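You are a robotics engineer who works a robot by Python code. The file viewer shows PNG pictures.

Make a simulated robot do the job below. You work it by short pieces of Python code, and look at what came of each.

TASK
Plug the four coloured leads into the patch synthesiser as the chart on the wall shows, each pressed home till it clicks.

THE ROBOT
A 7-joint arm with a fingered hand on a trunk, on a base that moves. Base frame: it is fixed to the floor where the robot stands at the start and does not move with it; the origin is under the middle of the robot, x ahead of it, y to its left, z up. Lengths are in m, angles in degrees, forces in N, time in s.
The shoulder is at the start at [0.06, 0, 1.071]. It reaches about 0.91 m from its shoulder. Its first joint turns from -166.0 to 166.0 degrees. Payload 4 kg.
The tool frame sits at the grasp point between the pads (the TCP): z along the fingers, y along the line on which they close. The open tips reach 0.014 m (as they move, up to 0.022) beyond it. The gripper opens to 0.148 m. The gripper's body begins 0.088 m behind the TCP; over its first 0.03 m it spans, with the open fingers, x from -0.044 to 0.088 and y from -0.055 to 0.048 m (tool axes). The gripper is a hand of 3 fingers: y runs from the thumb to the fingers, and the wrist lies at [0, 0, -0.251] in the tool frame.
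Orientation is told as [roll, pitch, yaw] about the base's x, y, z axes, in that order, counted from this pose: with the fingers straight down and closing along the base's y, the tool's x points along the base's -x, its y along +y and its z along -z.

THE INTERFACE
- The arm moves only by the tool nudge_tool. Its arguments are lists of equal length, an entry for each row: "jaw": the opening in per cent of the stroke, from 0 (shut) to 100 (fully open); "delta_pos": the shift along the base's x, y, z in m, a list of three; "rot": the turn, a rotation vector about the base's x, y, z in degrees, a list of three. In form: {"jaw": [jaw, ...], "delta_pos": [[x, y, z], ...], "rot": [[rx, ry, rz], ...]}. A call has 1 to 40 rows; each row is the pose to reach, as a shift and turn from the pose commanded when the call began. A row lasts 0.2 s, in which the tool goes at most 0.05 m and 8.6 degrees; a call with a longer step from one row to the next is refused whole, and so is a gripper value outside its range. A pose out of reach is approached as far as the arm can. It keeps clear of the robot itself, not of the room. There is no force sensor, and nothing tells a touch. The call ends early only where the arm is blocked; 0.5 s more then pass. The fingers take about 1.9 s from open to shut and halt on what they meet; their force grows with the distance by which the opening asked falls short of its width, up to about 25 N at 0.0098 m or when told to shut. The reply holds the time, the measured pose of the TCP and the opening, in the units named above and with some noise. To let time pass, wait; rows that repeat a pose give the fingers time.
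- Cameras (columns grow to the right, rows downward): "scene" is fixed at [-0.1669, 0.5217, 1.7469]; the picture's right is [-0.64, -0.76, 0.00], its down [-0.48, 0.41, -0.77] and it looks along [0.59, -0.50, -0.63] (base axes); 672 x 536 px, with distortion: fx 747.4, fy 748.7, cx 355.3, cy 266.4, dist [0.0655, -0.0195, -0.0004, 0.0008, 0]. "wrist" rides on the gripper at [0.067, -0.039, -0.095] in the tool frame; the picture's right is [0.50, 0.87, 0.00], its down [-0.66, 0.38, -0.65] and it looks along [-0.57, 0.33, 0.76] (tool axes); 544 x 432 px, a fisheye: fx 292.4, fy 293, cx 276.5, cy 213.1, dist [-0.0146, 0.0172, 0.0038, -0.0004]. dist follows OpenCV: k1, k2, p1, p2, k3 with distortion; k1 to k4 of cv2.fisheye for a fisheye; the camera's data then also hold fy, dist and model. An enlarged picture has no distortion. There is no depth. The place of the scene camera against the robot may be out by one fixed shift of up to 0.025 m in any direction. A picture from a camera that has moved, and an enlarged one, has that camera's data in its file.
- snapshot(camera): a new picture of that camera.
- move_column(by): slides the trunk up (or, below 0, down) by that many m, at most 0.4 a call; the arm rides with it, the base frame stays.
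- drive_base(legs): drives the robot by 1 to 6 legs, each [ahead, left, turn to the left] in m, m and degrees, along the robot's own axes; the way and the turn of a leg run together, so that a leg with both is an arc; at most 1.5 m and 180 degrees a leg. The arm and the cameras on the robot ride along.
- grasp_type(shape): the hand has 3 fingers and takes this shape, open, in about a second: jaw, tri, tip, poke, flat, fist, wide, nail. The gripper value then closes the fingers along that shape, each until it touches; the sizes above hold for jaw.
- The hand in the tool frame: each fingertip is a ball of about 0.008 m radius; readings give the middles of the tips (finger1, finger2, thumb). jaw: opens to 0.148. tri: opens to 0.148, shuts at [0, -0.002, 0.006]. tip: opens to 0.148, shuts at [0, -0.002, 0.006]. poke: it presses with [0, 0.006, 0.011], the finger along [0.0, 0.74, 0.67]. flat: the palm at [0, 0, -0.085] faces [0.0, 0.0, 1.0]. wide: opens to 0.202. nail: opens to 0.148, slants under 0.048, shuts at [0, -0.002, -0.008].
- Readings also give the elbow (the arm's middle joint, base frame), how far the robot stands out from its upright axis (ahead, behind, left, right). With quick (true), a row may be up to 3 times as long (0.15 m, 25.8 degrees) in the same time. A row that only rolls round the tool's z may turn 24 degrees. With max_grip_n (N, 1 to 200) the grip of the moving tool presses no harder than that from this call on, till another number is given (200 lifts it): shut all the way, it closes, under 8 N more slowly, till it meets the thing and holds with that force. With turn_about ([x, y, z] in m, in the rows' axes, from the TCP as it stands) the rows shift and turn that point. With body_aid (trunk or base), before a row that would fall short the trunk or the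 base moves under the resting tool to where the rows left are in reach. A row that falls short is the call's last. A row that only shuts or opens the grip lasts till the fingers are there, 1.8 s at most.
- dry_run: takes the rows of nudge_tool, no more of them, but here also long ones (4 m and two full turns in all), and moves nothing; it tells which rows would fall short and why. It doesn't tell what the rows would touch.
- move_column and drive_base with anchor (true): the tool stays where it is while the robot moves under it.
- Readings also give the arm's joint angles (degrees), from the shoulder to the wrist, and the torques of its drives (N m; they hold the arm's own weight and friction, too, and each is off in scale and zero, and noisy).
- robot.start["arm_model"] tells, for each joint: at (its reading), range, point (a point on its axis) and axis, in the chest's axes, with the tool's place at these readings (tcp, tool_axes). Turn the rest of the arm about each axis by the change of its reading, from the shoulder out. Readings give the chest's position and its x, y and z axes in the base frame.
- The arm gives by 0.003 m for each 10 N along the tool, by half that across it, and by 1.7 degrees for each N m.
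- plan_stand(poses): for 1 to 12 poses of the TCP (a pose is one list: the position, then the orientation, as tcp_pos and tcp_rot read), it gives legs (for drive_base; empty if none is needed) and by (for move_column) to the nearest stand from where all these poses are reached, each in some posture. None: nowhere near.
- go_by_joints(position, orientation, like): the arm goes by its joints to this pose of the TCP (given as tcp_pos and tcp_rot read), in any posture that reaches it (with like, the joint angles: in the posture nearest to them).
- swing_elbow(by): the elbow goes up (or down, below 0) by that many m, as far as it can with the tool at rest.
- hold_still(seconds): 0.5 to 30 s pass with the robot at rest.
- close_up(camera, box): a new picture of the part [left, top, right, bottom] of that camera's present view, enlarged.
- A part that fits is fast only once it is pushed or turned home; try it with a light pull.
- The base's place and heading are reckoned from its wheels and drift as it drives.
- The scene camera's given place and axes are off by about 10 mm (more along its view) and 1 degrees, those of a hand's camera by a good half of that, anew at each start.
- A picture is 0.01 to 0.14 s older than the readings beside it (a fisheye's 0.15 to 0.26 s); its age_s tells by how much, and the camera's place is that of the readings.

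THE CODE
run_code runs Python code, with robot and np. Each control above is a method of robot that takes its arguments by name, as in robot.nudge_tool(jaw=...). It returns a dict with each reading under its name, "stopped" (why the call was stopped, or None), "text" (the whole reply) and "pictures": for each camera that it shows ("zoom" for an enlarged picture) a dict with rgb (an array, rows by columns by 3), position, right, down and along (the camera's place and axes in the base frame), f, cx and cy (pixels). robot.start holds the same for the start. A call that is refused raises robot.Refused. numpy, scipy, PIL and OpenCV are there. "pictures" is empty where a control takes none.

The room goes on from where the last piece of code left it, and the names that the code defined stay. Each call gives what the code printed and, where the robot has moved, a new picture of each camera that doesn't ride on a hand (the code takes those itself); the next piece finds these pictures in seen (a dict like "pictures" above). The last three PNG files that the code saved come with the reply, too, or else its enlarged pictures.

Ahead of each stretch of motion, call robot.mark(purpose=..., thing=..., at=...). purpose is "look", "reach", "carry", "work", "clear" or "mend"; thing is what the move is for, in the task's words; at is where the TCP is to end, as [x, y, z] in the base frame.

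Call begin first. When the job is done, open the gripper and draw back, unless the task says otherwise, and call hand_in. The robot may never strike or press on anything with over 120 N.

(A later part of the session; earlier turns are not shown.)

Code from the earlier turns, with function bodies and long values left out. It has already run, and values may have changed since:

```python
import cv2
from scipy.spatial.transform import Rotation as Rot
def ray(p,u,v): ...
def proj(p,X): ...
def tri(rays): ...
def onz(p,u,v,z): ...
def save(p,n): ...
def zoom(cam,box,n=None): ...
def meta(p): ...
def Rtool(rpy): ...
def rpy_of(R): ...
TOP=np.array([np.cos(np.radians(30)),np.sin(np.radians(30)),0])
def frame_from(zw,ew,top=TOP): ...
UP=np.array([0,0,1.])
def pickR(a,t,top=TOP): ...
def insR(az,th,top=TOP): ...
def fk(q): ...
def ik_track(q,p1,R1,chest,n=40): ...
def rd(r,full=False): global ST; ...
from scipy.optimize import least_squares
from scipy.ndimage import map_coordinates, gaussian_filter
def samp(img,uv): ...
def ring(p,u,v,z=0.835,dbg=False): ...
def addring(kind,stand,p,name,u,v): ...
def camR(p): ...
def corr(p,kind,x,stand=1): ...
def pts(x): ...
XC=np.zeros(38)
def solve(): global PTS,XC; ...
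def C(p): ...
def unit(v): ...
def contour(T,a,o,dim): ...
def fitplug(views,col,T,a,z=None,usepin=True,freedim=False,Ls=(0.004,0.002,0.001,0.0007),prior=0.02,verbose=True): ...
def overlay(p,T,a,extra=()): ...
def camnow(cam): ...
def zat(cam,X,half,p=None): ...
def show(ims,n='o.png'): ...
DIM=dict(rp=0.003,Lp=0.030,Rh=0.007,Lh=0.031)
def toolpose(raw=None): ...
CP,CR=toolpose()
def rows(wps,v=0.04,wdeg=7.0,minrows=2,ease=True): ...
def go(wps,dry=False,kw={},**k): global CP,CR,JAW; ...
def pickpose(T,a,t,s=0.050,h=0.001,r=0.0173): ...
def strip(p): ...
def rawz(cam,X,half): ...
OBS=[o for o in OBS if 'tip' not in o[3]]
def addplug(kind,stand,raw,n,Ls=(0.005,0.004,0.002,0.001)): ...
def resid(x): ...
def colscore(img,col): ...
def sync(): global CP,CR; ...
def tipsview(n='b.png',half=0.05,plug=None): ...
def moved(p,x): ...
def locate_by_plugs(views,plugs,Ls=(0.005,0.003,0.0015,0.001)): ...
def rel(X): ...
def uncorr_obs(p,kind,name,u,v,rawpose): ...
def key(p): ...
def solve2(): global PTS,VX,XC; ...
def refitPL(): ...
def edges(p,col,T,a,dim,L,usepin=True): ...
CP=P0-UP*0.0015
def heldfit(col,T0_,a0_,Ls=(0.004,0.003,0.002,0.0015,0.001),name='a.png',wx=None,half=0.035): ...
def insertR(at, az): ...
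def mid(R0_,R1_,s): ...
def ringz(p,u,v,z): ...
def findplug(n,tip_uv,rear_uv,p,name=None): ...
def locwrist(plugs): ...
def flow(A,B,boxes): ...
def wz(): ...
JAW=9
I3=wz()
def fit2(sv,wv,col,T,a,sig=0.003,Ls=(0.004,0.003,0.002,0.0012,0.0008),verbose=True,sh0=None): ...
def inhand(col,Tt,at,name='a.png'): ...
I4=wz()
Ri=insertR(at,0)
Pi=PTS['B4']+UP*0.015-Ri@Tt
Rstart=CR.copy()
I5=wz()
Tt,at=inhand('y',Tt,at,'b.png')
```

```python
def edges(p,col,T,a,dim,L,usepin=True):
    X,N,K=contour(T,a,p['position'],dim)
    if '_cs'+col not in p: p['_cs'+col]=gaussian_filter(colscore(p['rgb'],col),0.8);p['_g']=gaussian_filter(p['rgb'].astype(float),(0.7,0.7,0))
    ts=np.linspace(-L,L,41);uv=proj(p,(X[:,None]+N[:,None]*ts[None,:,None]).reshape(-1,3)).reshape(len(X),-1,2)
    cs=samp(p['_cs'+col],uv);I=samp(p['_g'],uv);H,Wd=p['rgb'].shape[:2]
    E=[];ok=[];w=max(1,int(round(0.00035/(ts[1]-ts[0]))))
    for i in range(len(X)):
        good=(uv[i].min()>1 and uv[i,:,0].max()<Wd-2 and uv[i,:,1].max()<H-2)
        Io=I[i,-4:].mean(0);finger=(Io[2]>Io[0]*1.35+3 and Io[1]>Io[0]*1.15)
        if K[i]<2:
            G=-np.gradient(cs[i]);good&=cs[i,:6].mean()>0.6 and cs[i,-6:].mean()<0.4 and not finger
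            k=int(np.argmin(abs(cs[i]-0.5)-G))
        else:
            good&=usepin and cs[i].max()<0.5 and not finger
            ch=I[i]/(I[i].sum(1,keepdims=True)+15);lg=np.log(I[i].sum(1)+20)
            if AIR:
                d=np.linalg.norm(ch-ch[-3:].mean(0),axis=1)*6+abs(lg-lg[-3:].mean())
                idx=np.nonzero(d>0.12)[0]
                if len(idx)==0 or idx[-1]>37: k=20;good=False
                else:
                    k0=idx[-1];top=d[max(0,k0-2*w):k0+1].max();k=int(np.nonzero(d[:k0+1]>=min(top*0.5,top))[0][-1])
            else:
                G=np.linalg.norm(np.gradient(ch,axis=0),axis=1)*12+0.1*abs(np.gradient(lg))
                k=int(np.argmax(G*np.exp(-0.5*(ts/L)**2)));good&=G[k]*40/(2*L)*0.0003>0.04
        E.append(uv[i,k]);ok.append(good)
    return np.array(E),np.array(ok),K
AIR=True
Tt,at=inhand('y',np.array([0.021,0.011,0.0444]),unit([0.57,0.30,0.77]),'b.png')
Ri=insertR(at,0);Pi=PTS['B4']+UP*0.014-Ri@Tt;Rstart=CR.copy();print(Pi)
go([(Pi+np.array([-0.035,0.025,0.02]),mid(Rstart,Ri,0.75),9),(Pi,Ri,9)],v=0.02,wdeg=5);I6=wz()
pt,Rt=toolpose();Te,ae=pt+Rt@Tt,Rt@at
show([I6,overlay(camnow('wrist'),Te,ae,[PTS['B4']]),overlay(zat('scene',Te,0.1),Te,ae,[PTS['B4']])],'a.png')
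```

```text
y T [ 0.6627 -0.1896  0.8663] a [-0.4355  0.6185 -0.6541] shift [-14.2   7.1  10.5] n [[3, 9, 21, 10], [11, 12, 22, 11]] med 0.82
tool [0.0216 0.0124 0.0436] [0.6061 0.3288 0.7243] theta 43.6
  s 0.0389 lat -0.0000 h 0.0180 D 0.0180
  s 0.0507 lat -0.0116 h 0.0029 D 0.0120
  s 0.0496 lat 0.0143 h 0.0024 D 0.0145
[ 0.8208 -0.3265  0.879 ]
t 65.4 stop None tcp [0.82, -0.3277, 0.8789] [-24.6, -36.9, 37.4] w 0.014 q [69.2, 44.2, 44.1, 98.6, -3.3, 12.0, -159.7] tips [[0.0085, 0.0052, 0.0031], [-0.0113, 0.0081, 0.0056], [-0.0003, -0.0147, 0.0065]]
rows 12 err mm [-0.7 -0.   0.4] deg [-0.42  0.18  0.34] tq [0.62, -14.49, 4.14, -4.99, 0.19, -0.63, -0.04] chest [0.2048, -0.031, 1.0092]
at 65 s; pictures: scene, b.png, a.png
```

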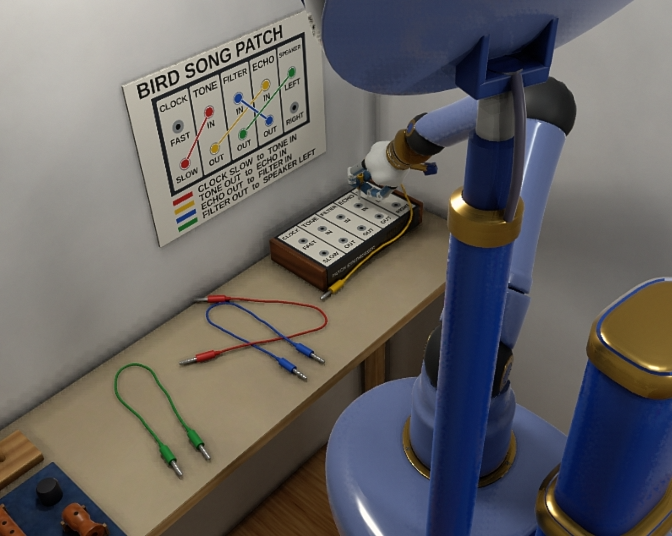

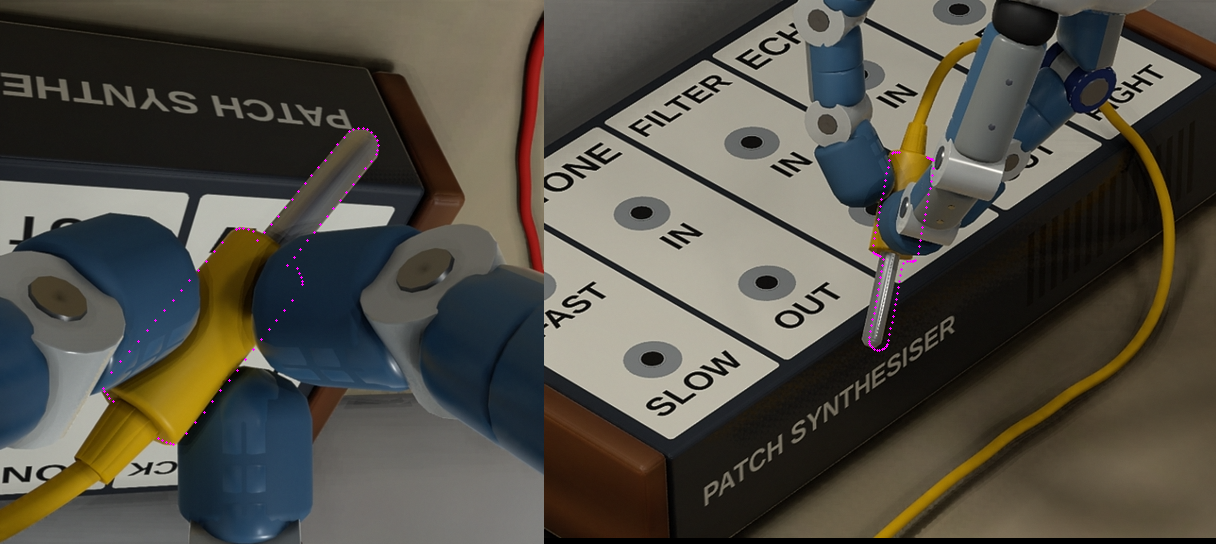

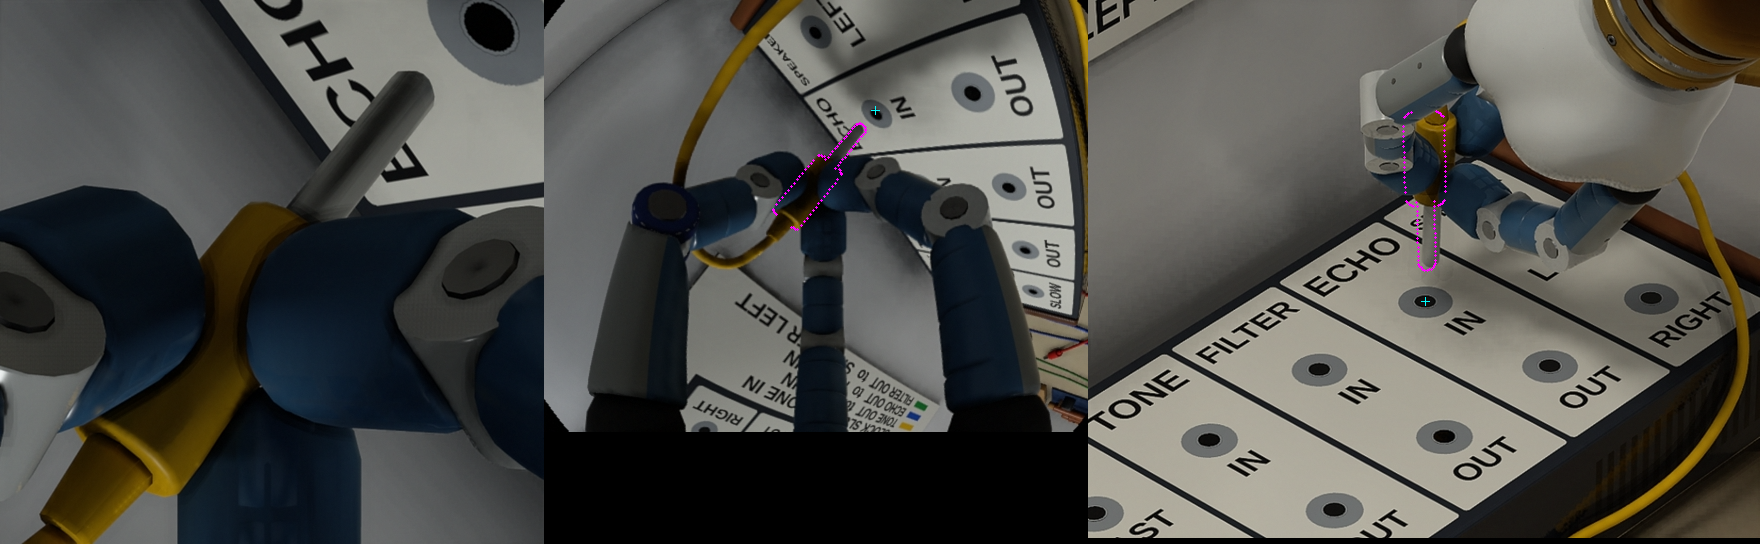

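```python
def locate_by_sockets(names,add=False):
    raw=robot.snapshot(camera='wrist')['pictures']['wrist'];w_=C(raw);obs=[]
    for n in names:
        u,v=proj(w_,PTS[n])[0]
        if not(8<u<536 and 8<v<424): continue
        z_=rawz('wrist',PTS[n],0.018);q=C(z_);u,v=proj(q,PTS[n])[0]
        g=gaussian_filter(z_['rgb'].astype(float).mean(2),2);best=None
        for du,dv in [(0,0),(1,0),(-1,0),(0,1),(0,-1)]:
            s_=0.002*q['f']/np.linalg.norm(PTS[n]-q['position'])
            uv,r_,ql=ring(q,u+du*s_,v+dv*s_,z=XC[17])
            if abs(r_-0.0095)<0.0005 and (best is None or ql>best[2]): best=(uv,r_,ql)
            if best and best[2]>0.85: break
        if best and best[2]>0.5:
            obs.append((n,ray(q,*best[0])[1],best[2]))
            if add: OBS.append(('w',1,strip(z_),n,*best[0]))
    def rs(x):
        R=Rot.from_rotvec(x[3:]).as_matrix();o=w_['position']+x[:3]
        return np.r_[np.concatenate([np.cross(PTS[n]-o,R@d)/0.00012 for n,d,_ in obs]),x[:3]/0.0015,x[3:]/np.radians(0.25)]
    f=least_squares(rs,np.zeros(6),x_scale=1e-3)
    print('sockets',[(n,round(float(ql),2)) for n,_,ql in obs],'shift',(f.x[:3]*1e3).round(1),np.degrees(f.x[3:]).round(2),'res mm',(abs(f.fun[:-6]).max()*0.12).round(2))
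    return f.x,raw
def fit2(sv,wv,col,T,a,sig=0.003,Ls=(0.004,0.003,0.003,0.002,0.0012,0.001),verbose=True):
    T=np.array(T,float);a=unit(a);sh=np.zeros(3);a0=a.copy();T0_=T.copy()
    for L in Ls:
        views=[(sv,0),(wv,1)] if sv is not None else [(wv,1)]
        ED=[edges(p,col,T-sh*k,a,DIM,L,L<=0.0031) for p,k in views]
        RY=[np.array([ray(p,*e)[1] for e in E]) for (p,k),(E,ok,K) in zip(views,ED)]
        b1=unit(np.cross(a,UP if abs(a[2])<0.9 else [1,0,0]));b2=np.cross(a,b1)
        def un(x): return T+x[:3],unit(a+b1*x[3]/0.04+b2*x[4]/0.04),sh+x[5:8]
        c=max(1.2,L/0.0007)
        def rs(x):
            TT,aa,s_=un(x);r=[]
            for (p,k),(E,ok,K),D in zip(views,ED,RY):
                o=p['position']+s_*k;X,N,_=contour(TT,aa,o,DIM);W_=X-o;e=D*np.sum(W_*D,1)[:,None]-W_
                r+=list(np.sum(e*N,1)[ok]/0.0002)
            r=np.array(r);r=np.sign(r)*c*np.sqrt(np.log1p((r/c)**2))*0.5
            return np.r_[r,s_/sig,(TT-T0_)/0.01,(aa-a0)/0.2]
        f=least_squares(rs,np.zeros(8),x_scale=1e-3,max_nfev=15)
        T,a,sh=un(f.x)
    if verbose: print(col,'T',T.round(4),'a',a.round(4),'shift',(sh*1e3).round(1),'n',[[int((ok&(K==k)).sum()) for k in range(4)] for E,ok,K in ED],'med',np.median(abs(f.fun)).round(2))
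    return T,a,sh
def bright(im,g=0.75): return np.clip((im/255.)**g*255,0,255).astype(np.uint8)
def measure(col,sock,names,name='a.png',add=False,guess=None):
    global Tt,at,PTOOL,RTOOL
    x,raw=locate_by_sockets(names,add);PTOOL,RTOOL=pt,Rt=toolpose(moved(raw,x))
    T_,a_=guess if guess is not None else (pt+Rt@Tt,Rt@at)
    sv=zat('scene',T_-a_*0.018,0.03);wv=moved(C(zoom('wrist',[215,75,370,245])),x)
    T_,a_,sh=fit2(sv,wv,col,T_,a_,sig=0.0003)
    S_=PTS[sock];ex=[S_,S_+UP*(T_[2]-S_[2])]
    show([bright(overlay(wv,T_-sh,a_,ex)),bright(overlay(sv,T_,a_,ex))],name)
    Tt=Rt.T@(T_-pt);at=Rt.T@a_
    print('tip-socket mm',((T_-S_)*1e3).round(2),'lean deg',np.degrees(a_[:2]).round(1),'tool',Tt,at,'theta',np.degrees(np.arccos(at[2])).round(1),'true-cmd',((pt-CP)*1e3).round(1))
    return T_,a_
Tm,am=measure('y','B4',['B4','B5','F4','F3','F2'],add=True)
```

```text
sockets [('B4', 1.0), ('B5', 1.0), ('F4', 1.0), ('F3', 1.0), ('F2', 1.0)] shift [-1.  -2.9  0.6] [-0.08  0.05  0.06] res mm 0.02
y T [ 0.8326 -0.3284  0.8309] a [ 0.0452  0.0085 -0.9989] shift [ 0.   0.1 -0.1] n [[10, 6, 23, 11], [6, 12, 21, 11]] med 0.23
tip-socket mm [-0.18 -2.46 14.62] lean deg [2.6 0.5] tool [0.0202 0.0125 0.0449] [0.5658 0.3261 0.7573] theta 40.8 true-cmd [-1.8 -2.9  0.9]
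at 65 s; pictures: a.png
```

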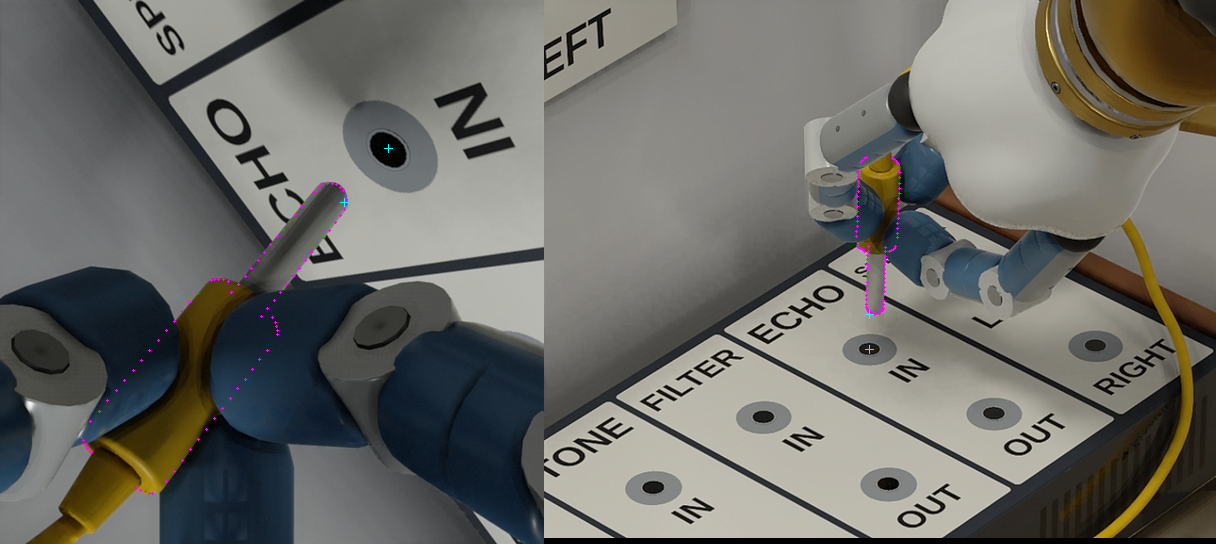

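```python
def aim(sock,dz,am,straighten=True):
    ax=np.cross(am,-UP);dR=Rot.from_rotvec(unit(ax)*np.arcsin(np.linalg.norm(ax))*(1 if straighten else 0)).as_matrix()
    tgt=PTS[sock]+UP*dz-dR@RTOOL@Tt
    return CP+(tgt-PTOOL),dR@CR
P_,R_=aim('B4',0.002,am)
robot.mark(purpose='work',thing='yellow lead, first plug into ECHO IN',at=(P_-UP*0.022).tolist())
go([(P_,R_,JAW)],v=0.005)
Tm,am=measure('y','B4',['B4','B5','F4','F3','F2'],add=True)
```

```text
t 66.3 stop None tcp [0.8212, -0.3243, 0.8678] [-23.3, -34.9, 36.6] w 0.0123 q [66.2, 44.6, 41.7, 97.4, -8.2, 13.1, -154.1] tips [[0.0116, 0.0052, 0.0046], [-0.0127, 0.0087, 0.006], [-0.0003, -0.0147, 0.0065]]
rows 3 err mm [-1.4  0.5  0.8] deg [-0.45 -0.02  0.42] tq [-0.08, -15.03, 3.65, -5.1, 0.13, -0.65, 0.03] chest [0.2049, -0.031, 1.0091]
sockets [('B4', 0.9), ('B5', 1.0), ('F4', 1.0), ('F3', 0.82), ('F2', 0.78)] shift [-0.4 -3.8  0.4] [ 0.12 -0.02 -0.06] res mm 0.05
y T [ 0.8356 -0.3255  0.818 ] a [ 0.0305  0.0029 -0.9995] shift [ 0.   0.2 -0.2] n [[12, 7, 17, 9], [11, 12, 19, 10]] med 0.35
tip-socket mm [2.83 0.47 1.75] lean deg [1.7 0.2] tool [0.0186 0.0125 0.0472] [0.5485 0.3167 0.7738] theta 39.3 true-cmd [-1.8 -3.3  1.3]
at 66 s; pictures: scene, a.png
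```

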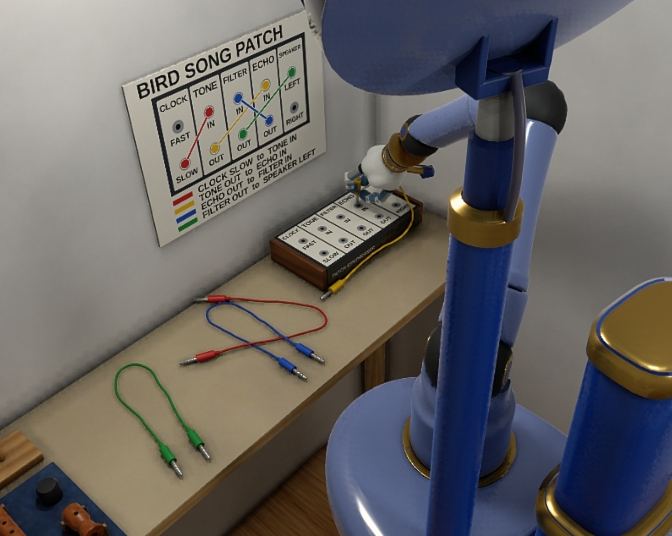

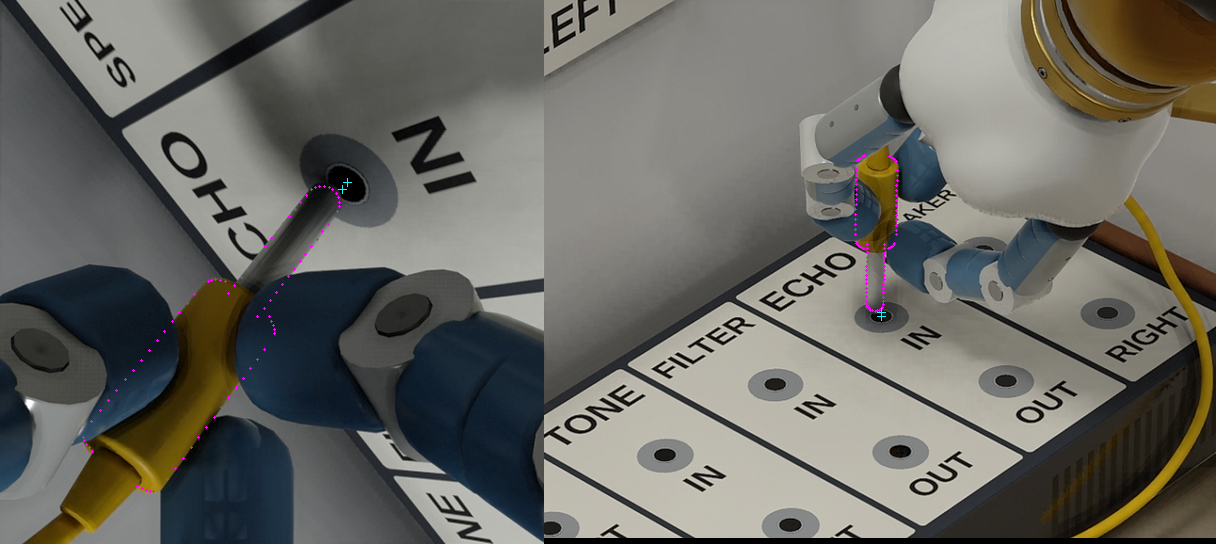

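```python
r=rd(robot.nudge_tool(jaw=[6]*3,delta_pos=[[0,0,0]]*3,rot=[[0,0,0]]*3,max_grip_n=8));JAW=6
Tm,am=measure('y','B4',['B4','B5','F4','F3','F2'])
```

```text
t 67.0 stop None tcp [0.8209, -0.3246, 0.868] [-23.4, -34.9, 36.6] w 0.0116 q [66.2, 44.6, 41.7, 97.4, -8.1, 13.1, -154.1] tips [[0.0079, 0.0046, 0.0034], [-0.0102, 0.0073, 0.0061], [0.0009, -0.0134, 0.0067]]
sockets [('B4', 0.89), ('B5', 1.0), ('F4', 1.0), ('F3', 0.97), ('F2', 0.93)] shift [ 0.3 -2.6 -0. ] [-0.03 -0.01 -0.02] res mm 0.02
y T [ 0.8343 -0.3264  0.8169] a [ 0.0365 -0.0222 -0.9991] shift [-0.1  0.2 -0.4] n [[2, 11, 17, 9], [5, 12, 22, 10]] med 0.35
tip-socket mm [ 1.48 -0.46  0.68] lean deg [ 2.1 -1.3] tool [0.0209 0.0119 0.0466] [0.5549 0.2952 0.7778] theta 38.9 true-cmd [-1.4 -2.5  0.9]
at 67 s; pictures: scene, a.png
```

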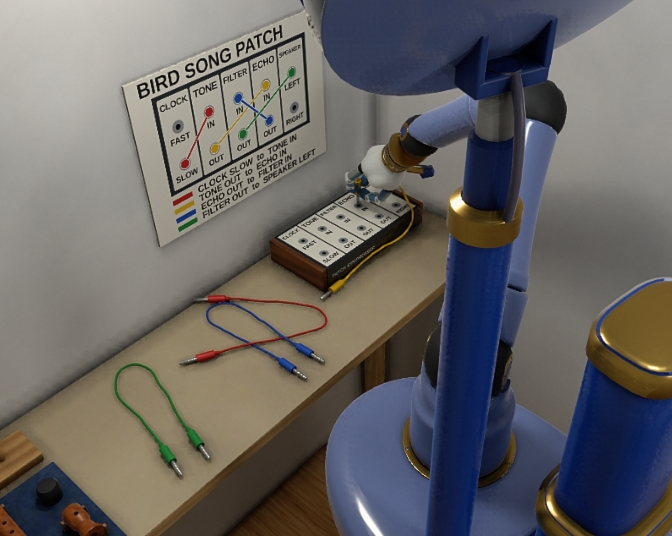

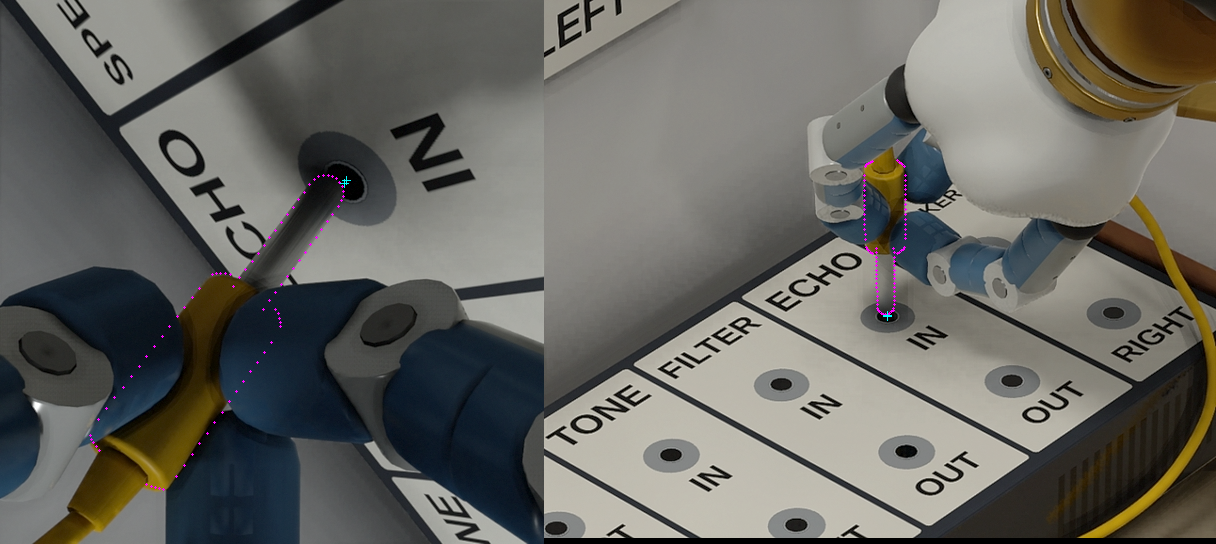

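```python
P_,R_=aim('B4',0.0005,am);P_=P_-np.array([0.0003,0,0])
go([(P_,R_,JAW,0.002),(P_-UP*0.006,R_,JAW,0.004),(P_-UP*0.022,R_,JAW,0.006)],ease=False)
pt,Rt=toolpose()
show([bright(wz()),bright(zat('scene',PTS['B4']+UP*0.02,0.03)['rgb'])],'a.png')
```

```text
t 68.5 stop None tcp [0.8197, -0.3258, 0.8462] [-20.7, -33.6, 35.2] w 0.0104 q [64.6, 46.8, 39.9, 95.6, -8.9, 14.7, -153.4] tips [[0.0074, 0.0039, 0.0043], [-0.0089, 0.0086, 0.0053], [0.0002, -0.0113, 0.0053]]
rows 5 err mm [-2.5 -2.6  1.9] deg [-0.44  0.    0.39] tq [-0.19, -14.06, 3.55, -4.25, 0.04, -0.48, 0.01] chest [0.2043, -0.031, 1.0091]
at 68 s; pictures: scene, a.png
```

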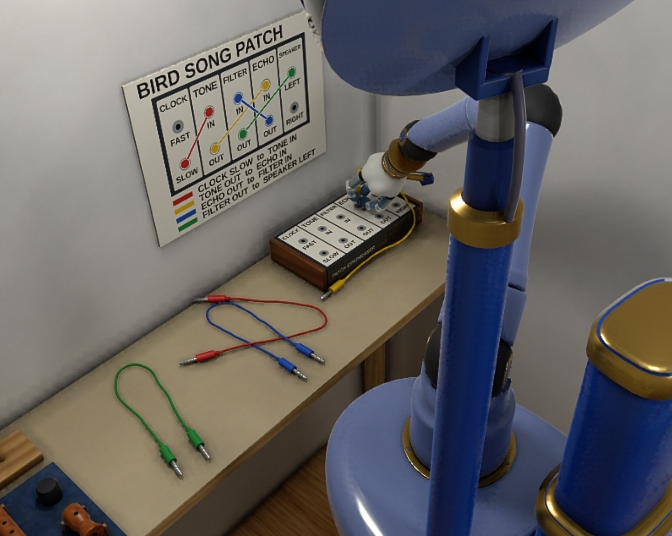

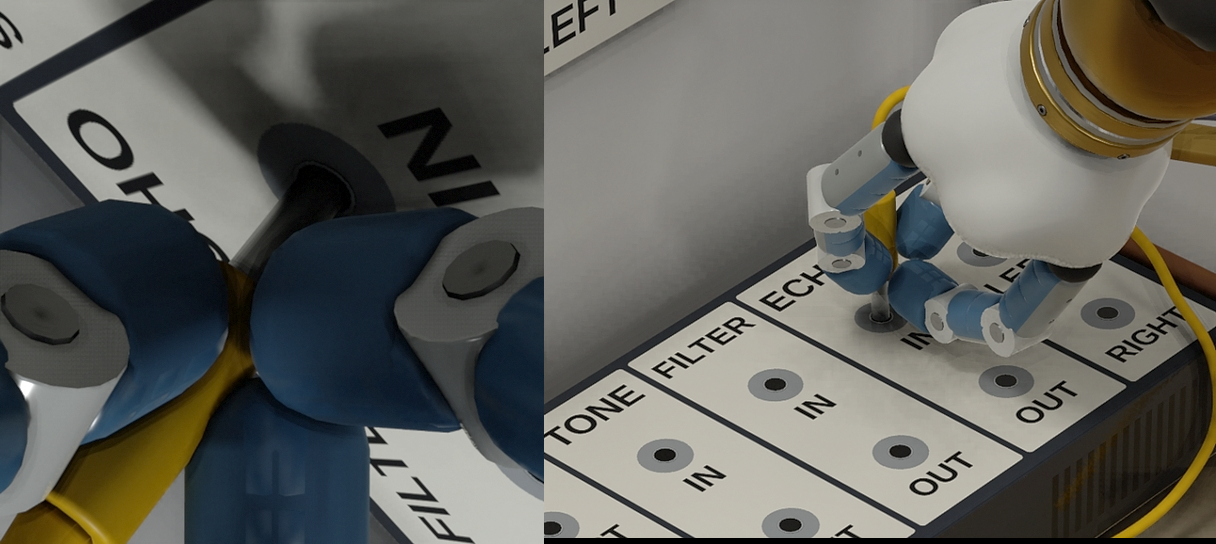

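```python
x,raw=locate_by_sockets(['B4','B5','F4','F3','F2']);PTOOL,RTOOL=toolpose(moved(raw,x))
sv=zat('scene',PTS['B4']+UP*0.025,0.03);wv=moved(C(zoom('wrist',[190,100,350,280])),x)
def scale_marks(p,S_,lean=UP,hs=np.arange(0,0.071,0.01)):
    im=bright(p['rgb'],0.6).copy()
    for h in hs:
        u,v=proj(p,S_+lean*h)[0];cv2.drawMarker(im,(int(round(u)),int(round(v))),(0,255,255),cv2.MARKER_CROSS,7,1)
    return im
show([scale_marks(wv,PTS['B4']),scale_marks(sv,PTS['B4'])],'a.png')
```

```text
sockets [('B4', 0.67), ('B5', 1.0), ('F4', 1.0)] shift [-0.1 -0.1 -0.2] [-0.04 -0.    0.07] res mm 0.02
at 68 s; pictures: a.png
```

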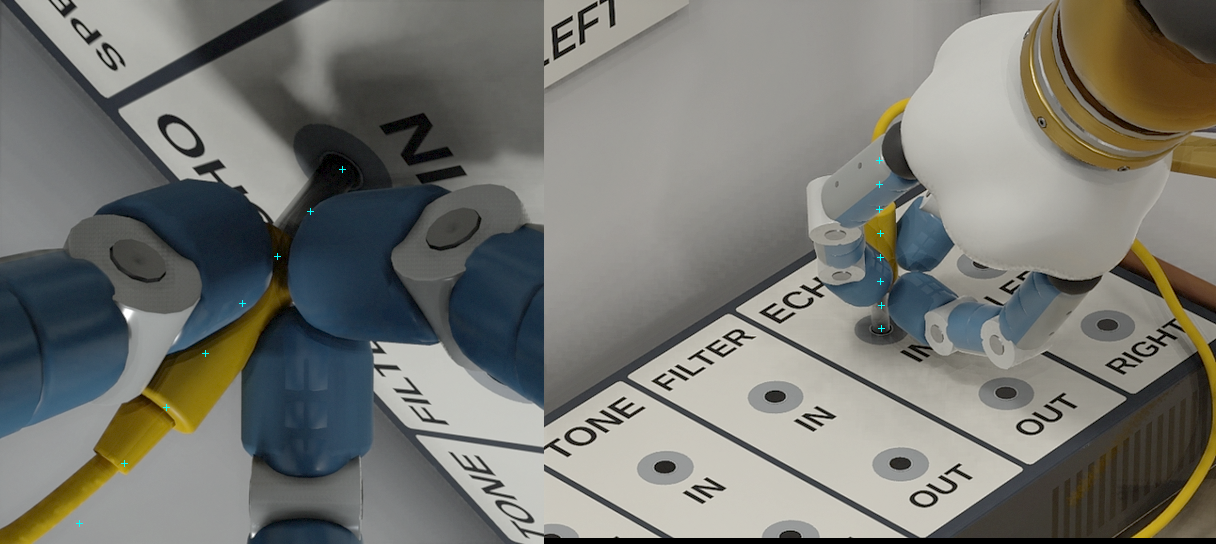

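```python
def upright(R):
    z=R[:,2];ax=np.cross(z,-UP);return Rot.from_rotvec(unit(ax)*np.arccos(z@-UP)).as_matrix()@R
OFF=PTOOL-CP;print(OFF)
Rv=upright(RTOOL);Rv=Rv@RTOOL.T@CR
Pv=PTS['B4']+UP*(0.051+0.010+0.006)-np.array([-0.0018,-0.002,0.001])
r=rd(robot.nudge_tool(jaw=[22],delta_pos=[[0,0,0]],rot=[[0,0,0]]));JAW=22
go([((CP+Pv)/2+np.array([0,0,0.002]),mid(CR,Rv,0.5),22),(Pv,Rv,22)],v=0.012)
x,raw=locate_by_sockets(['B4','B5','F4','F3','B3','F5']);PTOOL,RTOOL=toolpose(moved(raw,x));print('tool-socket',PTOOL-PTS['B4'],'true-cmd',PTOOL-CP)
sv=zat('scene',PTS['B4']+UP*0.04,0.05);wv=moved(C(zoom('wrist',[150,50,400,300])),x)
show([scale_marks(wv,PTS['B4']),scale_marks(sv,PTS['B4'])],'a.png')
```

```text
[-0.0027 -0.0026  0.0016]
t 69.4 stop None tcp [0.8219, -0.325, 0.8453] [-20.6, -33.7, 35.1] w 0.0319 q [64.3, 46.9, 39.7, 95.5, -8.9, 14.6, -153.3] tips [[0.0217, 0.0127, 0.0065], [-0.0222, 0.0119, 0.0064], [0.0003, -0.0249, 0.0057]]
t 71.3 stop None tcp [0.833, -0.323, 0.8829] [0.2, 0.0, 28.7] w 0.0324 q [33.3, 63.2, 20.8, 34.6, -18.4, 84.3, -140.4] tips [[0.0217, 0.0127, 0.0065], [-0.0208, 0.0123, 0.006], [0.0003, -0.0239, 0.0056]]
rows 7 err mm [-1.1 -0.1  0.7] deg [0.04 0.15 0.51] tq [0.2, -19.37, 0.79, -6.27, -0.11, -0.09, 0.02] chest [0.2046, -0.0311, 1.0091]
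sockets [('B4', 0.76), ('B5', 1.0), ('F4', 1.0), ('F3', 0.83), ('B3', 0.53)] shift [-0.5 -1.9 -1.6] [ 0.11 -0.15  0.25] res mm 0.13
tool-socket [0.0002 0.0003 0.0654] true-cmd [-0.0016 -0.0017 -0.0006]
at 71 s; pictures: scene, a.png
```

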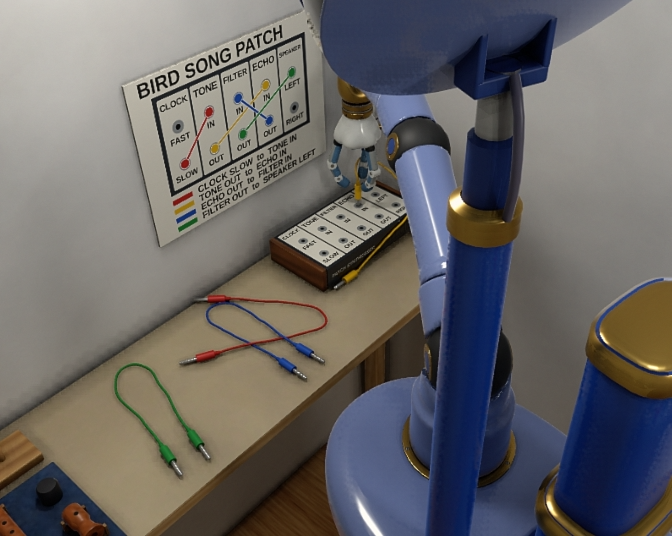

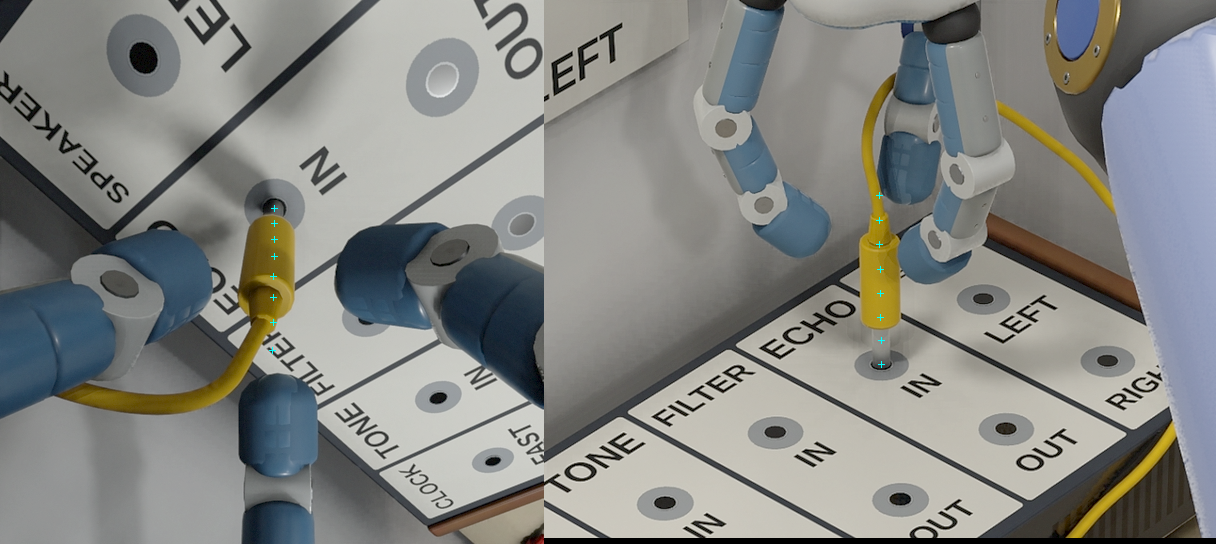

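```python
robot.mark(purpose='work',thing='yellow lead, first plug: press home',at=(CP-UP*0.026).tolist())
r=rd(robot.nudge_tool(jaw=[4],delta_pos=[[0,0,0]],rot=[[0,0,0]],max_grip_n=12));JAW=4;print(r['joint torques'])
go([(CP-UP*0.024,CR,4)],v=0.005)
def lookin(sock,names,name='a.png'):
    global PTOOL,RTOOL
    try:
        x,raw=locate_by_sockets(names)
    except Exception as e: x=np.zeros(6);raw=robot.snapshot(camera='wrist')['pictures']['wrist']
    PTOOL,RTOOL=toolpose(moved(raw,x));print('tool-socket',PTOOL-PTS[sock],'true-cmd',PTOOL-CP)
    sv=zat('scene',PTS[sock]+UP*0.025,0.03);wv=moved(C(zoom('wrist',[190,70,360,260])),x)
    show([scale_marks(wv,PTS[sock]),scale_marks(sv,PTS[sock])],name)
lookin('B4',['B5','F4','F3','B3','F2'])
```

```text
t 73.0 stop None tcp [0.8329, -0.3231, 0.8829] [0.2, 0.0, 28.7] w 0.0068 q [33.3, 63.2, 20.8, 34.5, -18.4, 84.4, -140.4] tips [[0.0069, 0.0042, 0.0054], [-0.0076, 0.0047, 0.0049], [-0.0003, -0.0087, 0.0047]]
[0.25, -19.24, 0.92, -5.99, -0.04, -0.01, 0.03]
t 74.7 stop None tcp [0.8328, -0.3249, 0.8624] [0.1, -0.1, 28.7] w 0.0068 q [33.9, 63.3, 20.6, 38.1, -18.5, 80.7, -139.9] tips [[0.0069, 0.0042, 0.0054], [-0.0076, 0.0047, 0.0049], [-0.0003, -0.01, 0.0051]]
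rows 6 err mm [-1.7 -1.8  4.3] deg [-0.12  0.06  0.5 ] tq [0.65, -15.08, 0.67, -3.44, -0.05, 0.01, 0.09] chest [0.2049, -0.0305, 1.0112]
sockets [('B5', 1.0), ('F4', 1.0), ('F3', 1.0), ('F2', 0.64)] shift [-0.5 -0.9 -0.1] [0.05 0.07 0.02] res mm 0.02
tool-socket [-0.0005 -0.0006  0.0461] true-cmd [-0.0023 -0.0026  0.0041]
at 75 s; pictures: scene, a.png
```

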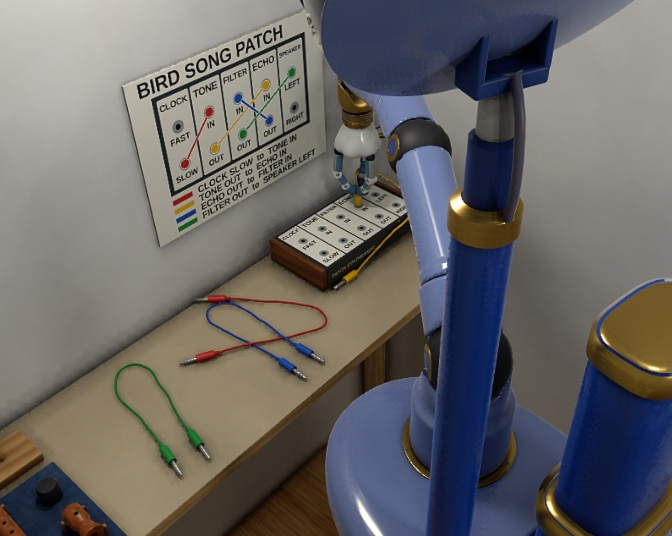

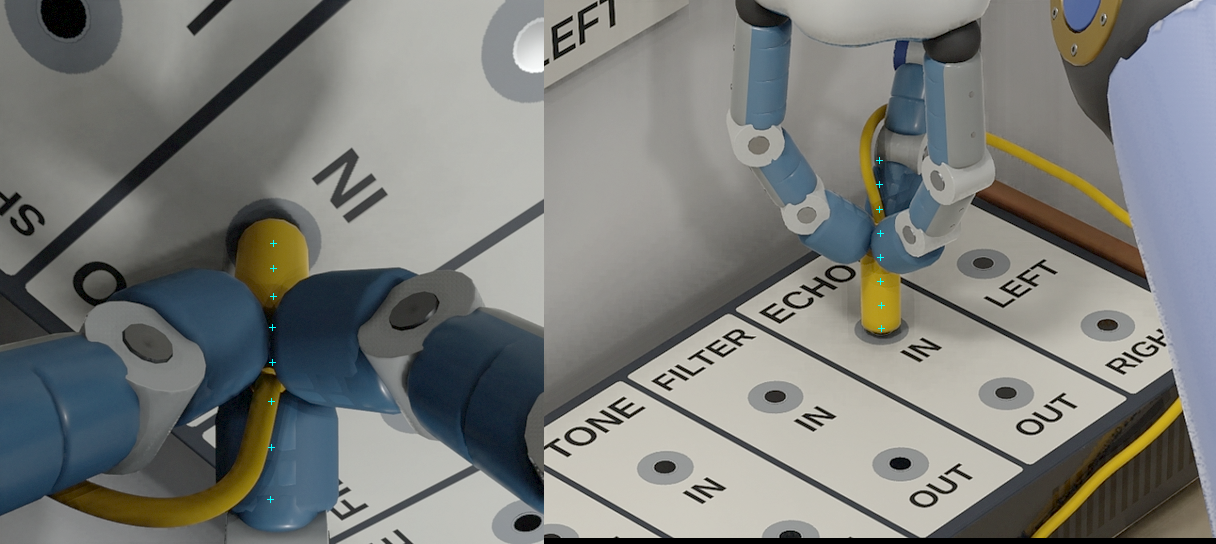

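```python
go([(CP-UP*0.007,CR,4)],v=0.003)
lookin('B4',['B5','F4','F3','B3','F2'])
```

```text
t 75.8 stop None tcp [0.8321, -0.3243, 0.8566] [0.1, -0.1, 28.7] w 0.0075 q [34.0, 63.5, 20.6, 38.8, -18.5, 79.9, -139.9] tips [[0.0069, 0.0042, 0.0054], [-0.0076, 0.0047, 0.0049], [0.0001, -0.0112, 0.0052]]
rows 3 err mm [-2.1 -0.3  6.1] deg [-0.02  0.03  0.43] tq [0.63, -12.78, 0.27, -2.0, -0.23, 0.08, 0.03] chest [0.2048, -0.0304, 1.0113]
sockets [('B5', 1.0), ('F4', 1.0), ('F3', 1.0), ('F2', 0.57)] shift [-0.6 -2.  -0.1] [-0.05  0.06  0.1 ] res mm 0.02
tool-socket [-0.0011 -0.0003  0.0409] true-cmd [-0.0029 -0.0023  0.0059]
at 76 s; pictures: scene, a.png
```

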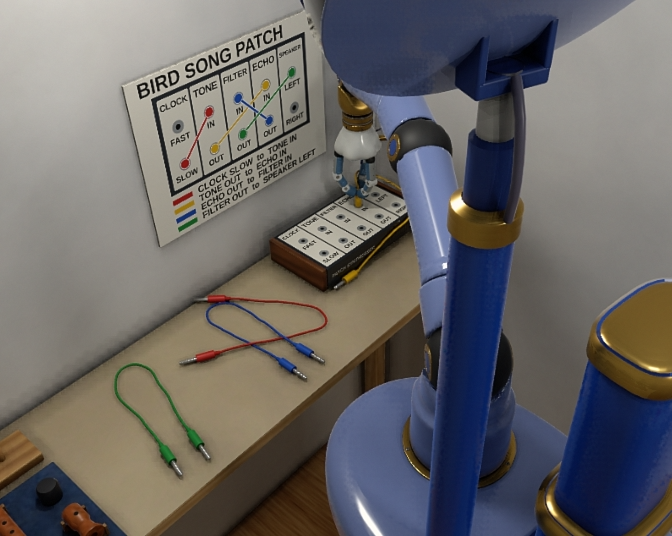

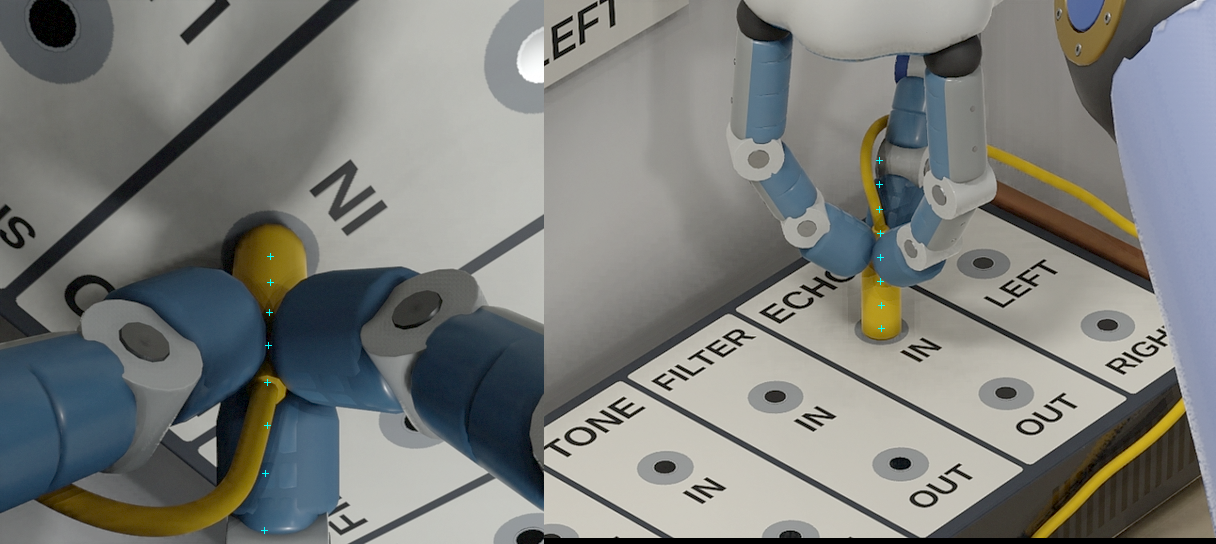

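```python
def depth(col,sock,d0=0.030,name=None,wv=None):
    S_=PTS[sock];sv=zat('scene',S_+UP*0.015,0.02);d=d0
    for L in (0.003,0.0015,0.001):
        E,ok,K=edges(sv,col,S_-UP*d,-UP,DIM,L,False);X,N,_=contour(S_-UP*d,-UP,sv['position'],DIM)
        res=[]
        for e,o_,k,x_,n1 in zip(E,ok,K,X,N):
            if k==1 and o_:
                o,D=ray(sv,*e);W_=x_-o;ee=(D*(W_@D)-W_)@n1;res.append((x_[2]-S_[2]>0.02,ee/n1[2]))
        lo=[r_ for up,r_ in res if not up];hi=[r_ for up,r_ in res if up]
        allr=lo if len(lo)>=3 else lo+hi
        if allr: d-=np.median(allr)
    print(sock,'depth mm %.2f'%(d*1e3),'lo',len(lo),np.round(np.median(lo)*1e3,2) if lo else None,'hi',len(hi),np.round(np.median(hi)*1e3,2) if hi else None)
    im=overlay(sv|{'rgb':bright(sv['rgb'])},S_-UP*0.03,-UP)
    if name: show([im],name)
    return d,im
d,im0=depth('y','B4')
robot.mark(purpose='clear',thing='yellow lead, first plug',at=(CP+UP*0.075).tolist())
go([(CP+UP*0.006,CR,14,0.004),(CP+UP*0.075+np.array([-0.01,0.015,0]),CR,20)],v=0.025)
d,im1=depth('y','B4');show([im0,im1],'a.png')
save(zoom('scene',[290,160,450,310]),'b.png')
```

```text
B4 depth mm 29.55 lo 10 0.04 hi 0 None
t 77.5 stop None tcp [0.8243, -0.3093, 0.9268] [0.2, 0.0, 28.7] w 0.0292 q [33.6, 56.9, 21.1, 39.2, -17.5, 86.1, -139.2] tips [[0.0204, 0.0116, 0.0062], [-0.0197, 0.0107, 0.0062], [-0.0002, -0.0233, 0.0058]]
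rows 6 err mm [-0.3 -1.4  1.4] deg [0.03 0.1  0.61] tq [-0.14, -18.75, 1.07, -6.15, -0.02, 0.05, 0.0] chest [0.2054, -0.0307, 1.0112]
B4 depth mm 29.57 lo 10 -0.04 hi 10 -0.67
at 77 s; pictures: scene, a.png, b.png
```

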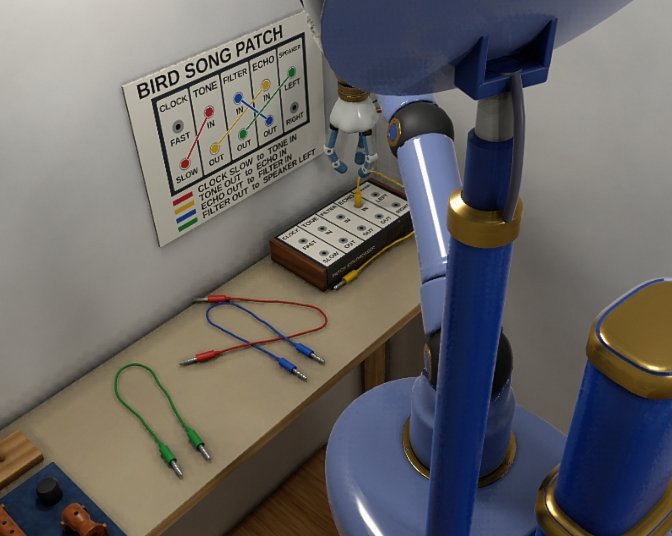

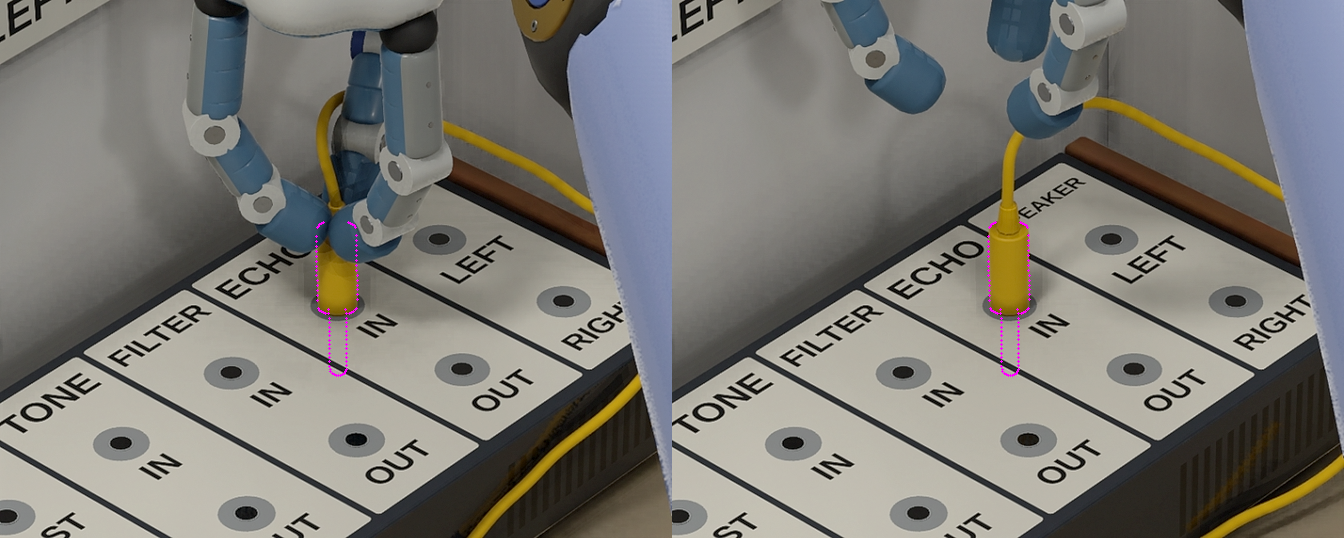

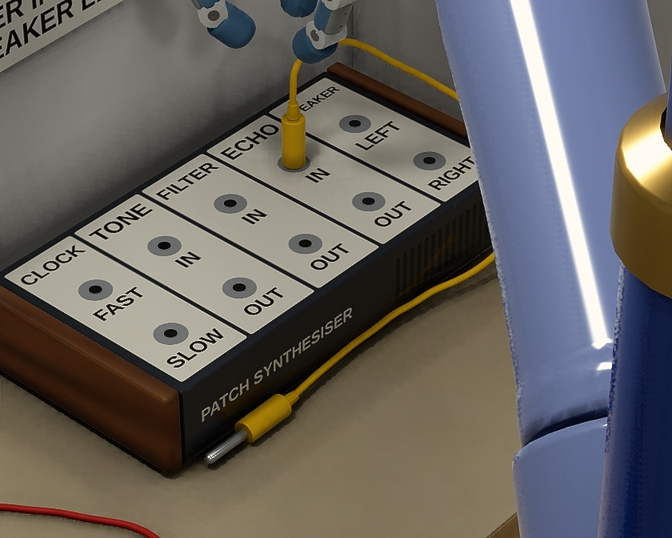

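```python
w_=camnow('wrist');show([bright(w_['rgb']),bright(zoom('wrist',[272,0,544,260])['rgb'])],'a.png')
z_=zoom('scene',[300,240,390,312],'b.png')
print(ST['elbow'])
```

```text
[0.5222, -0.1886, 1.168]
at 77 s; pictures: a.png, b.png
```

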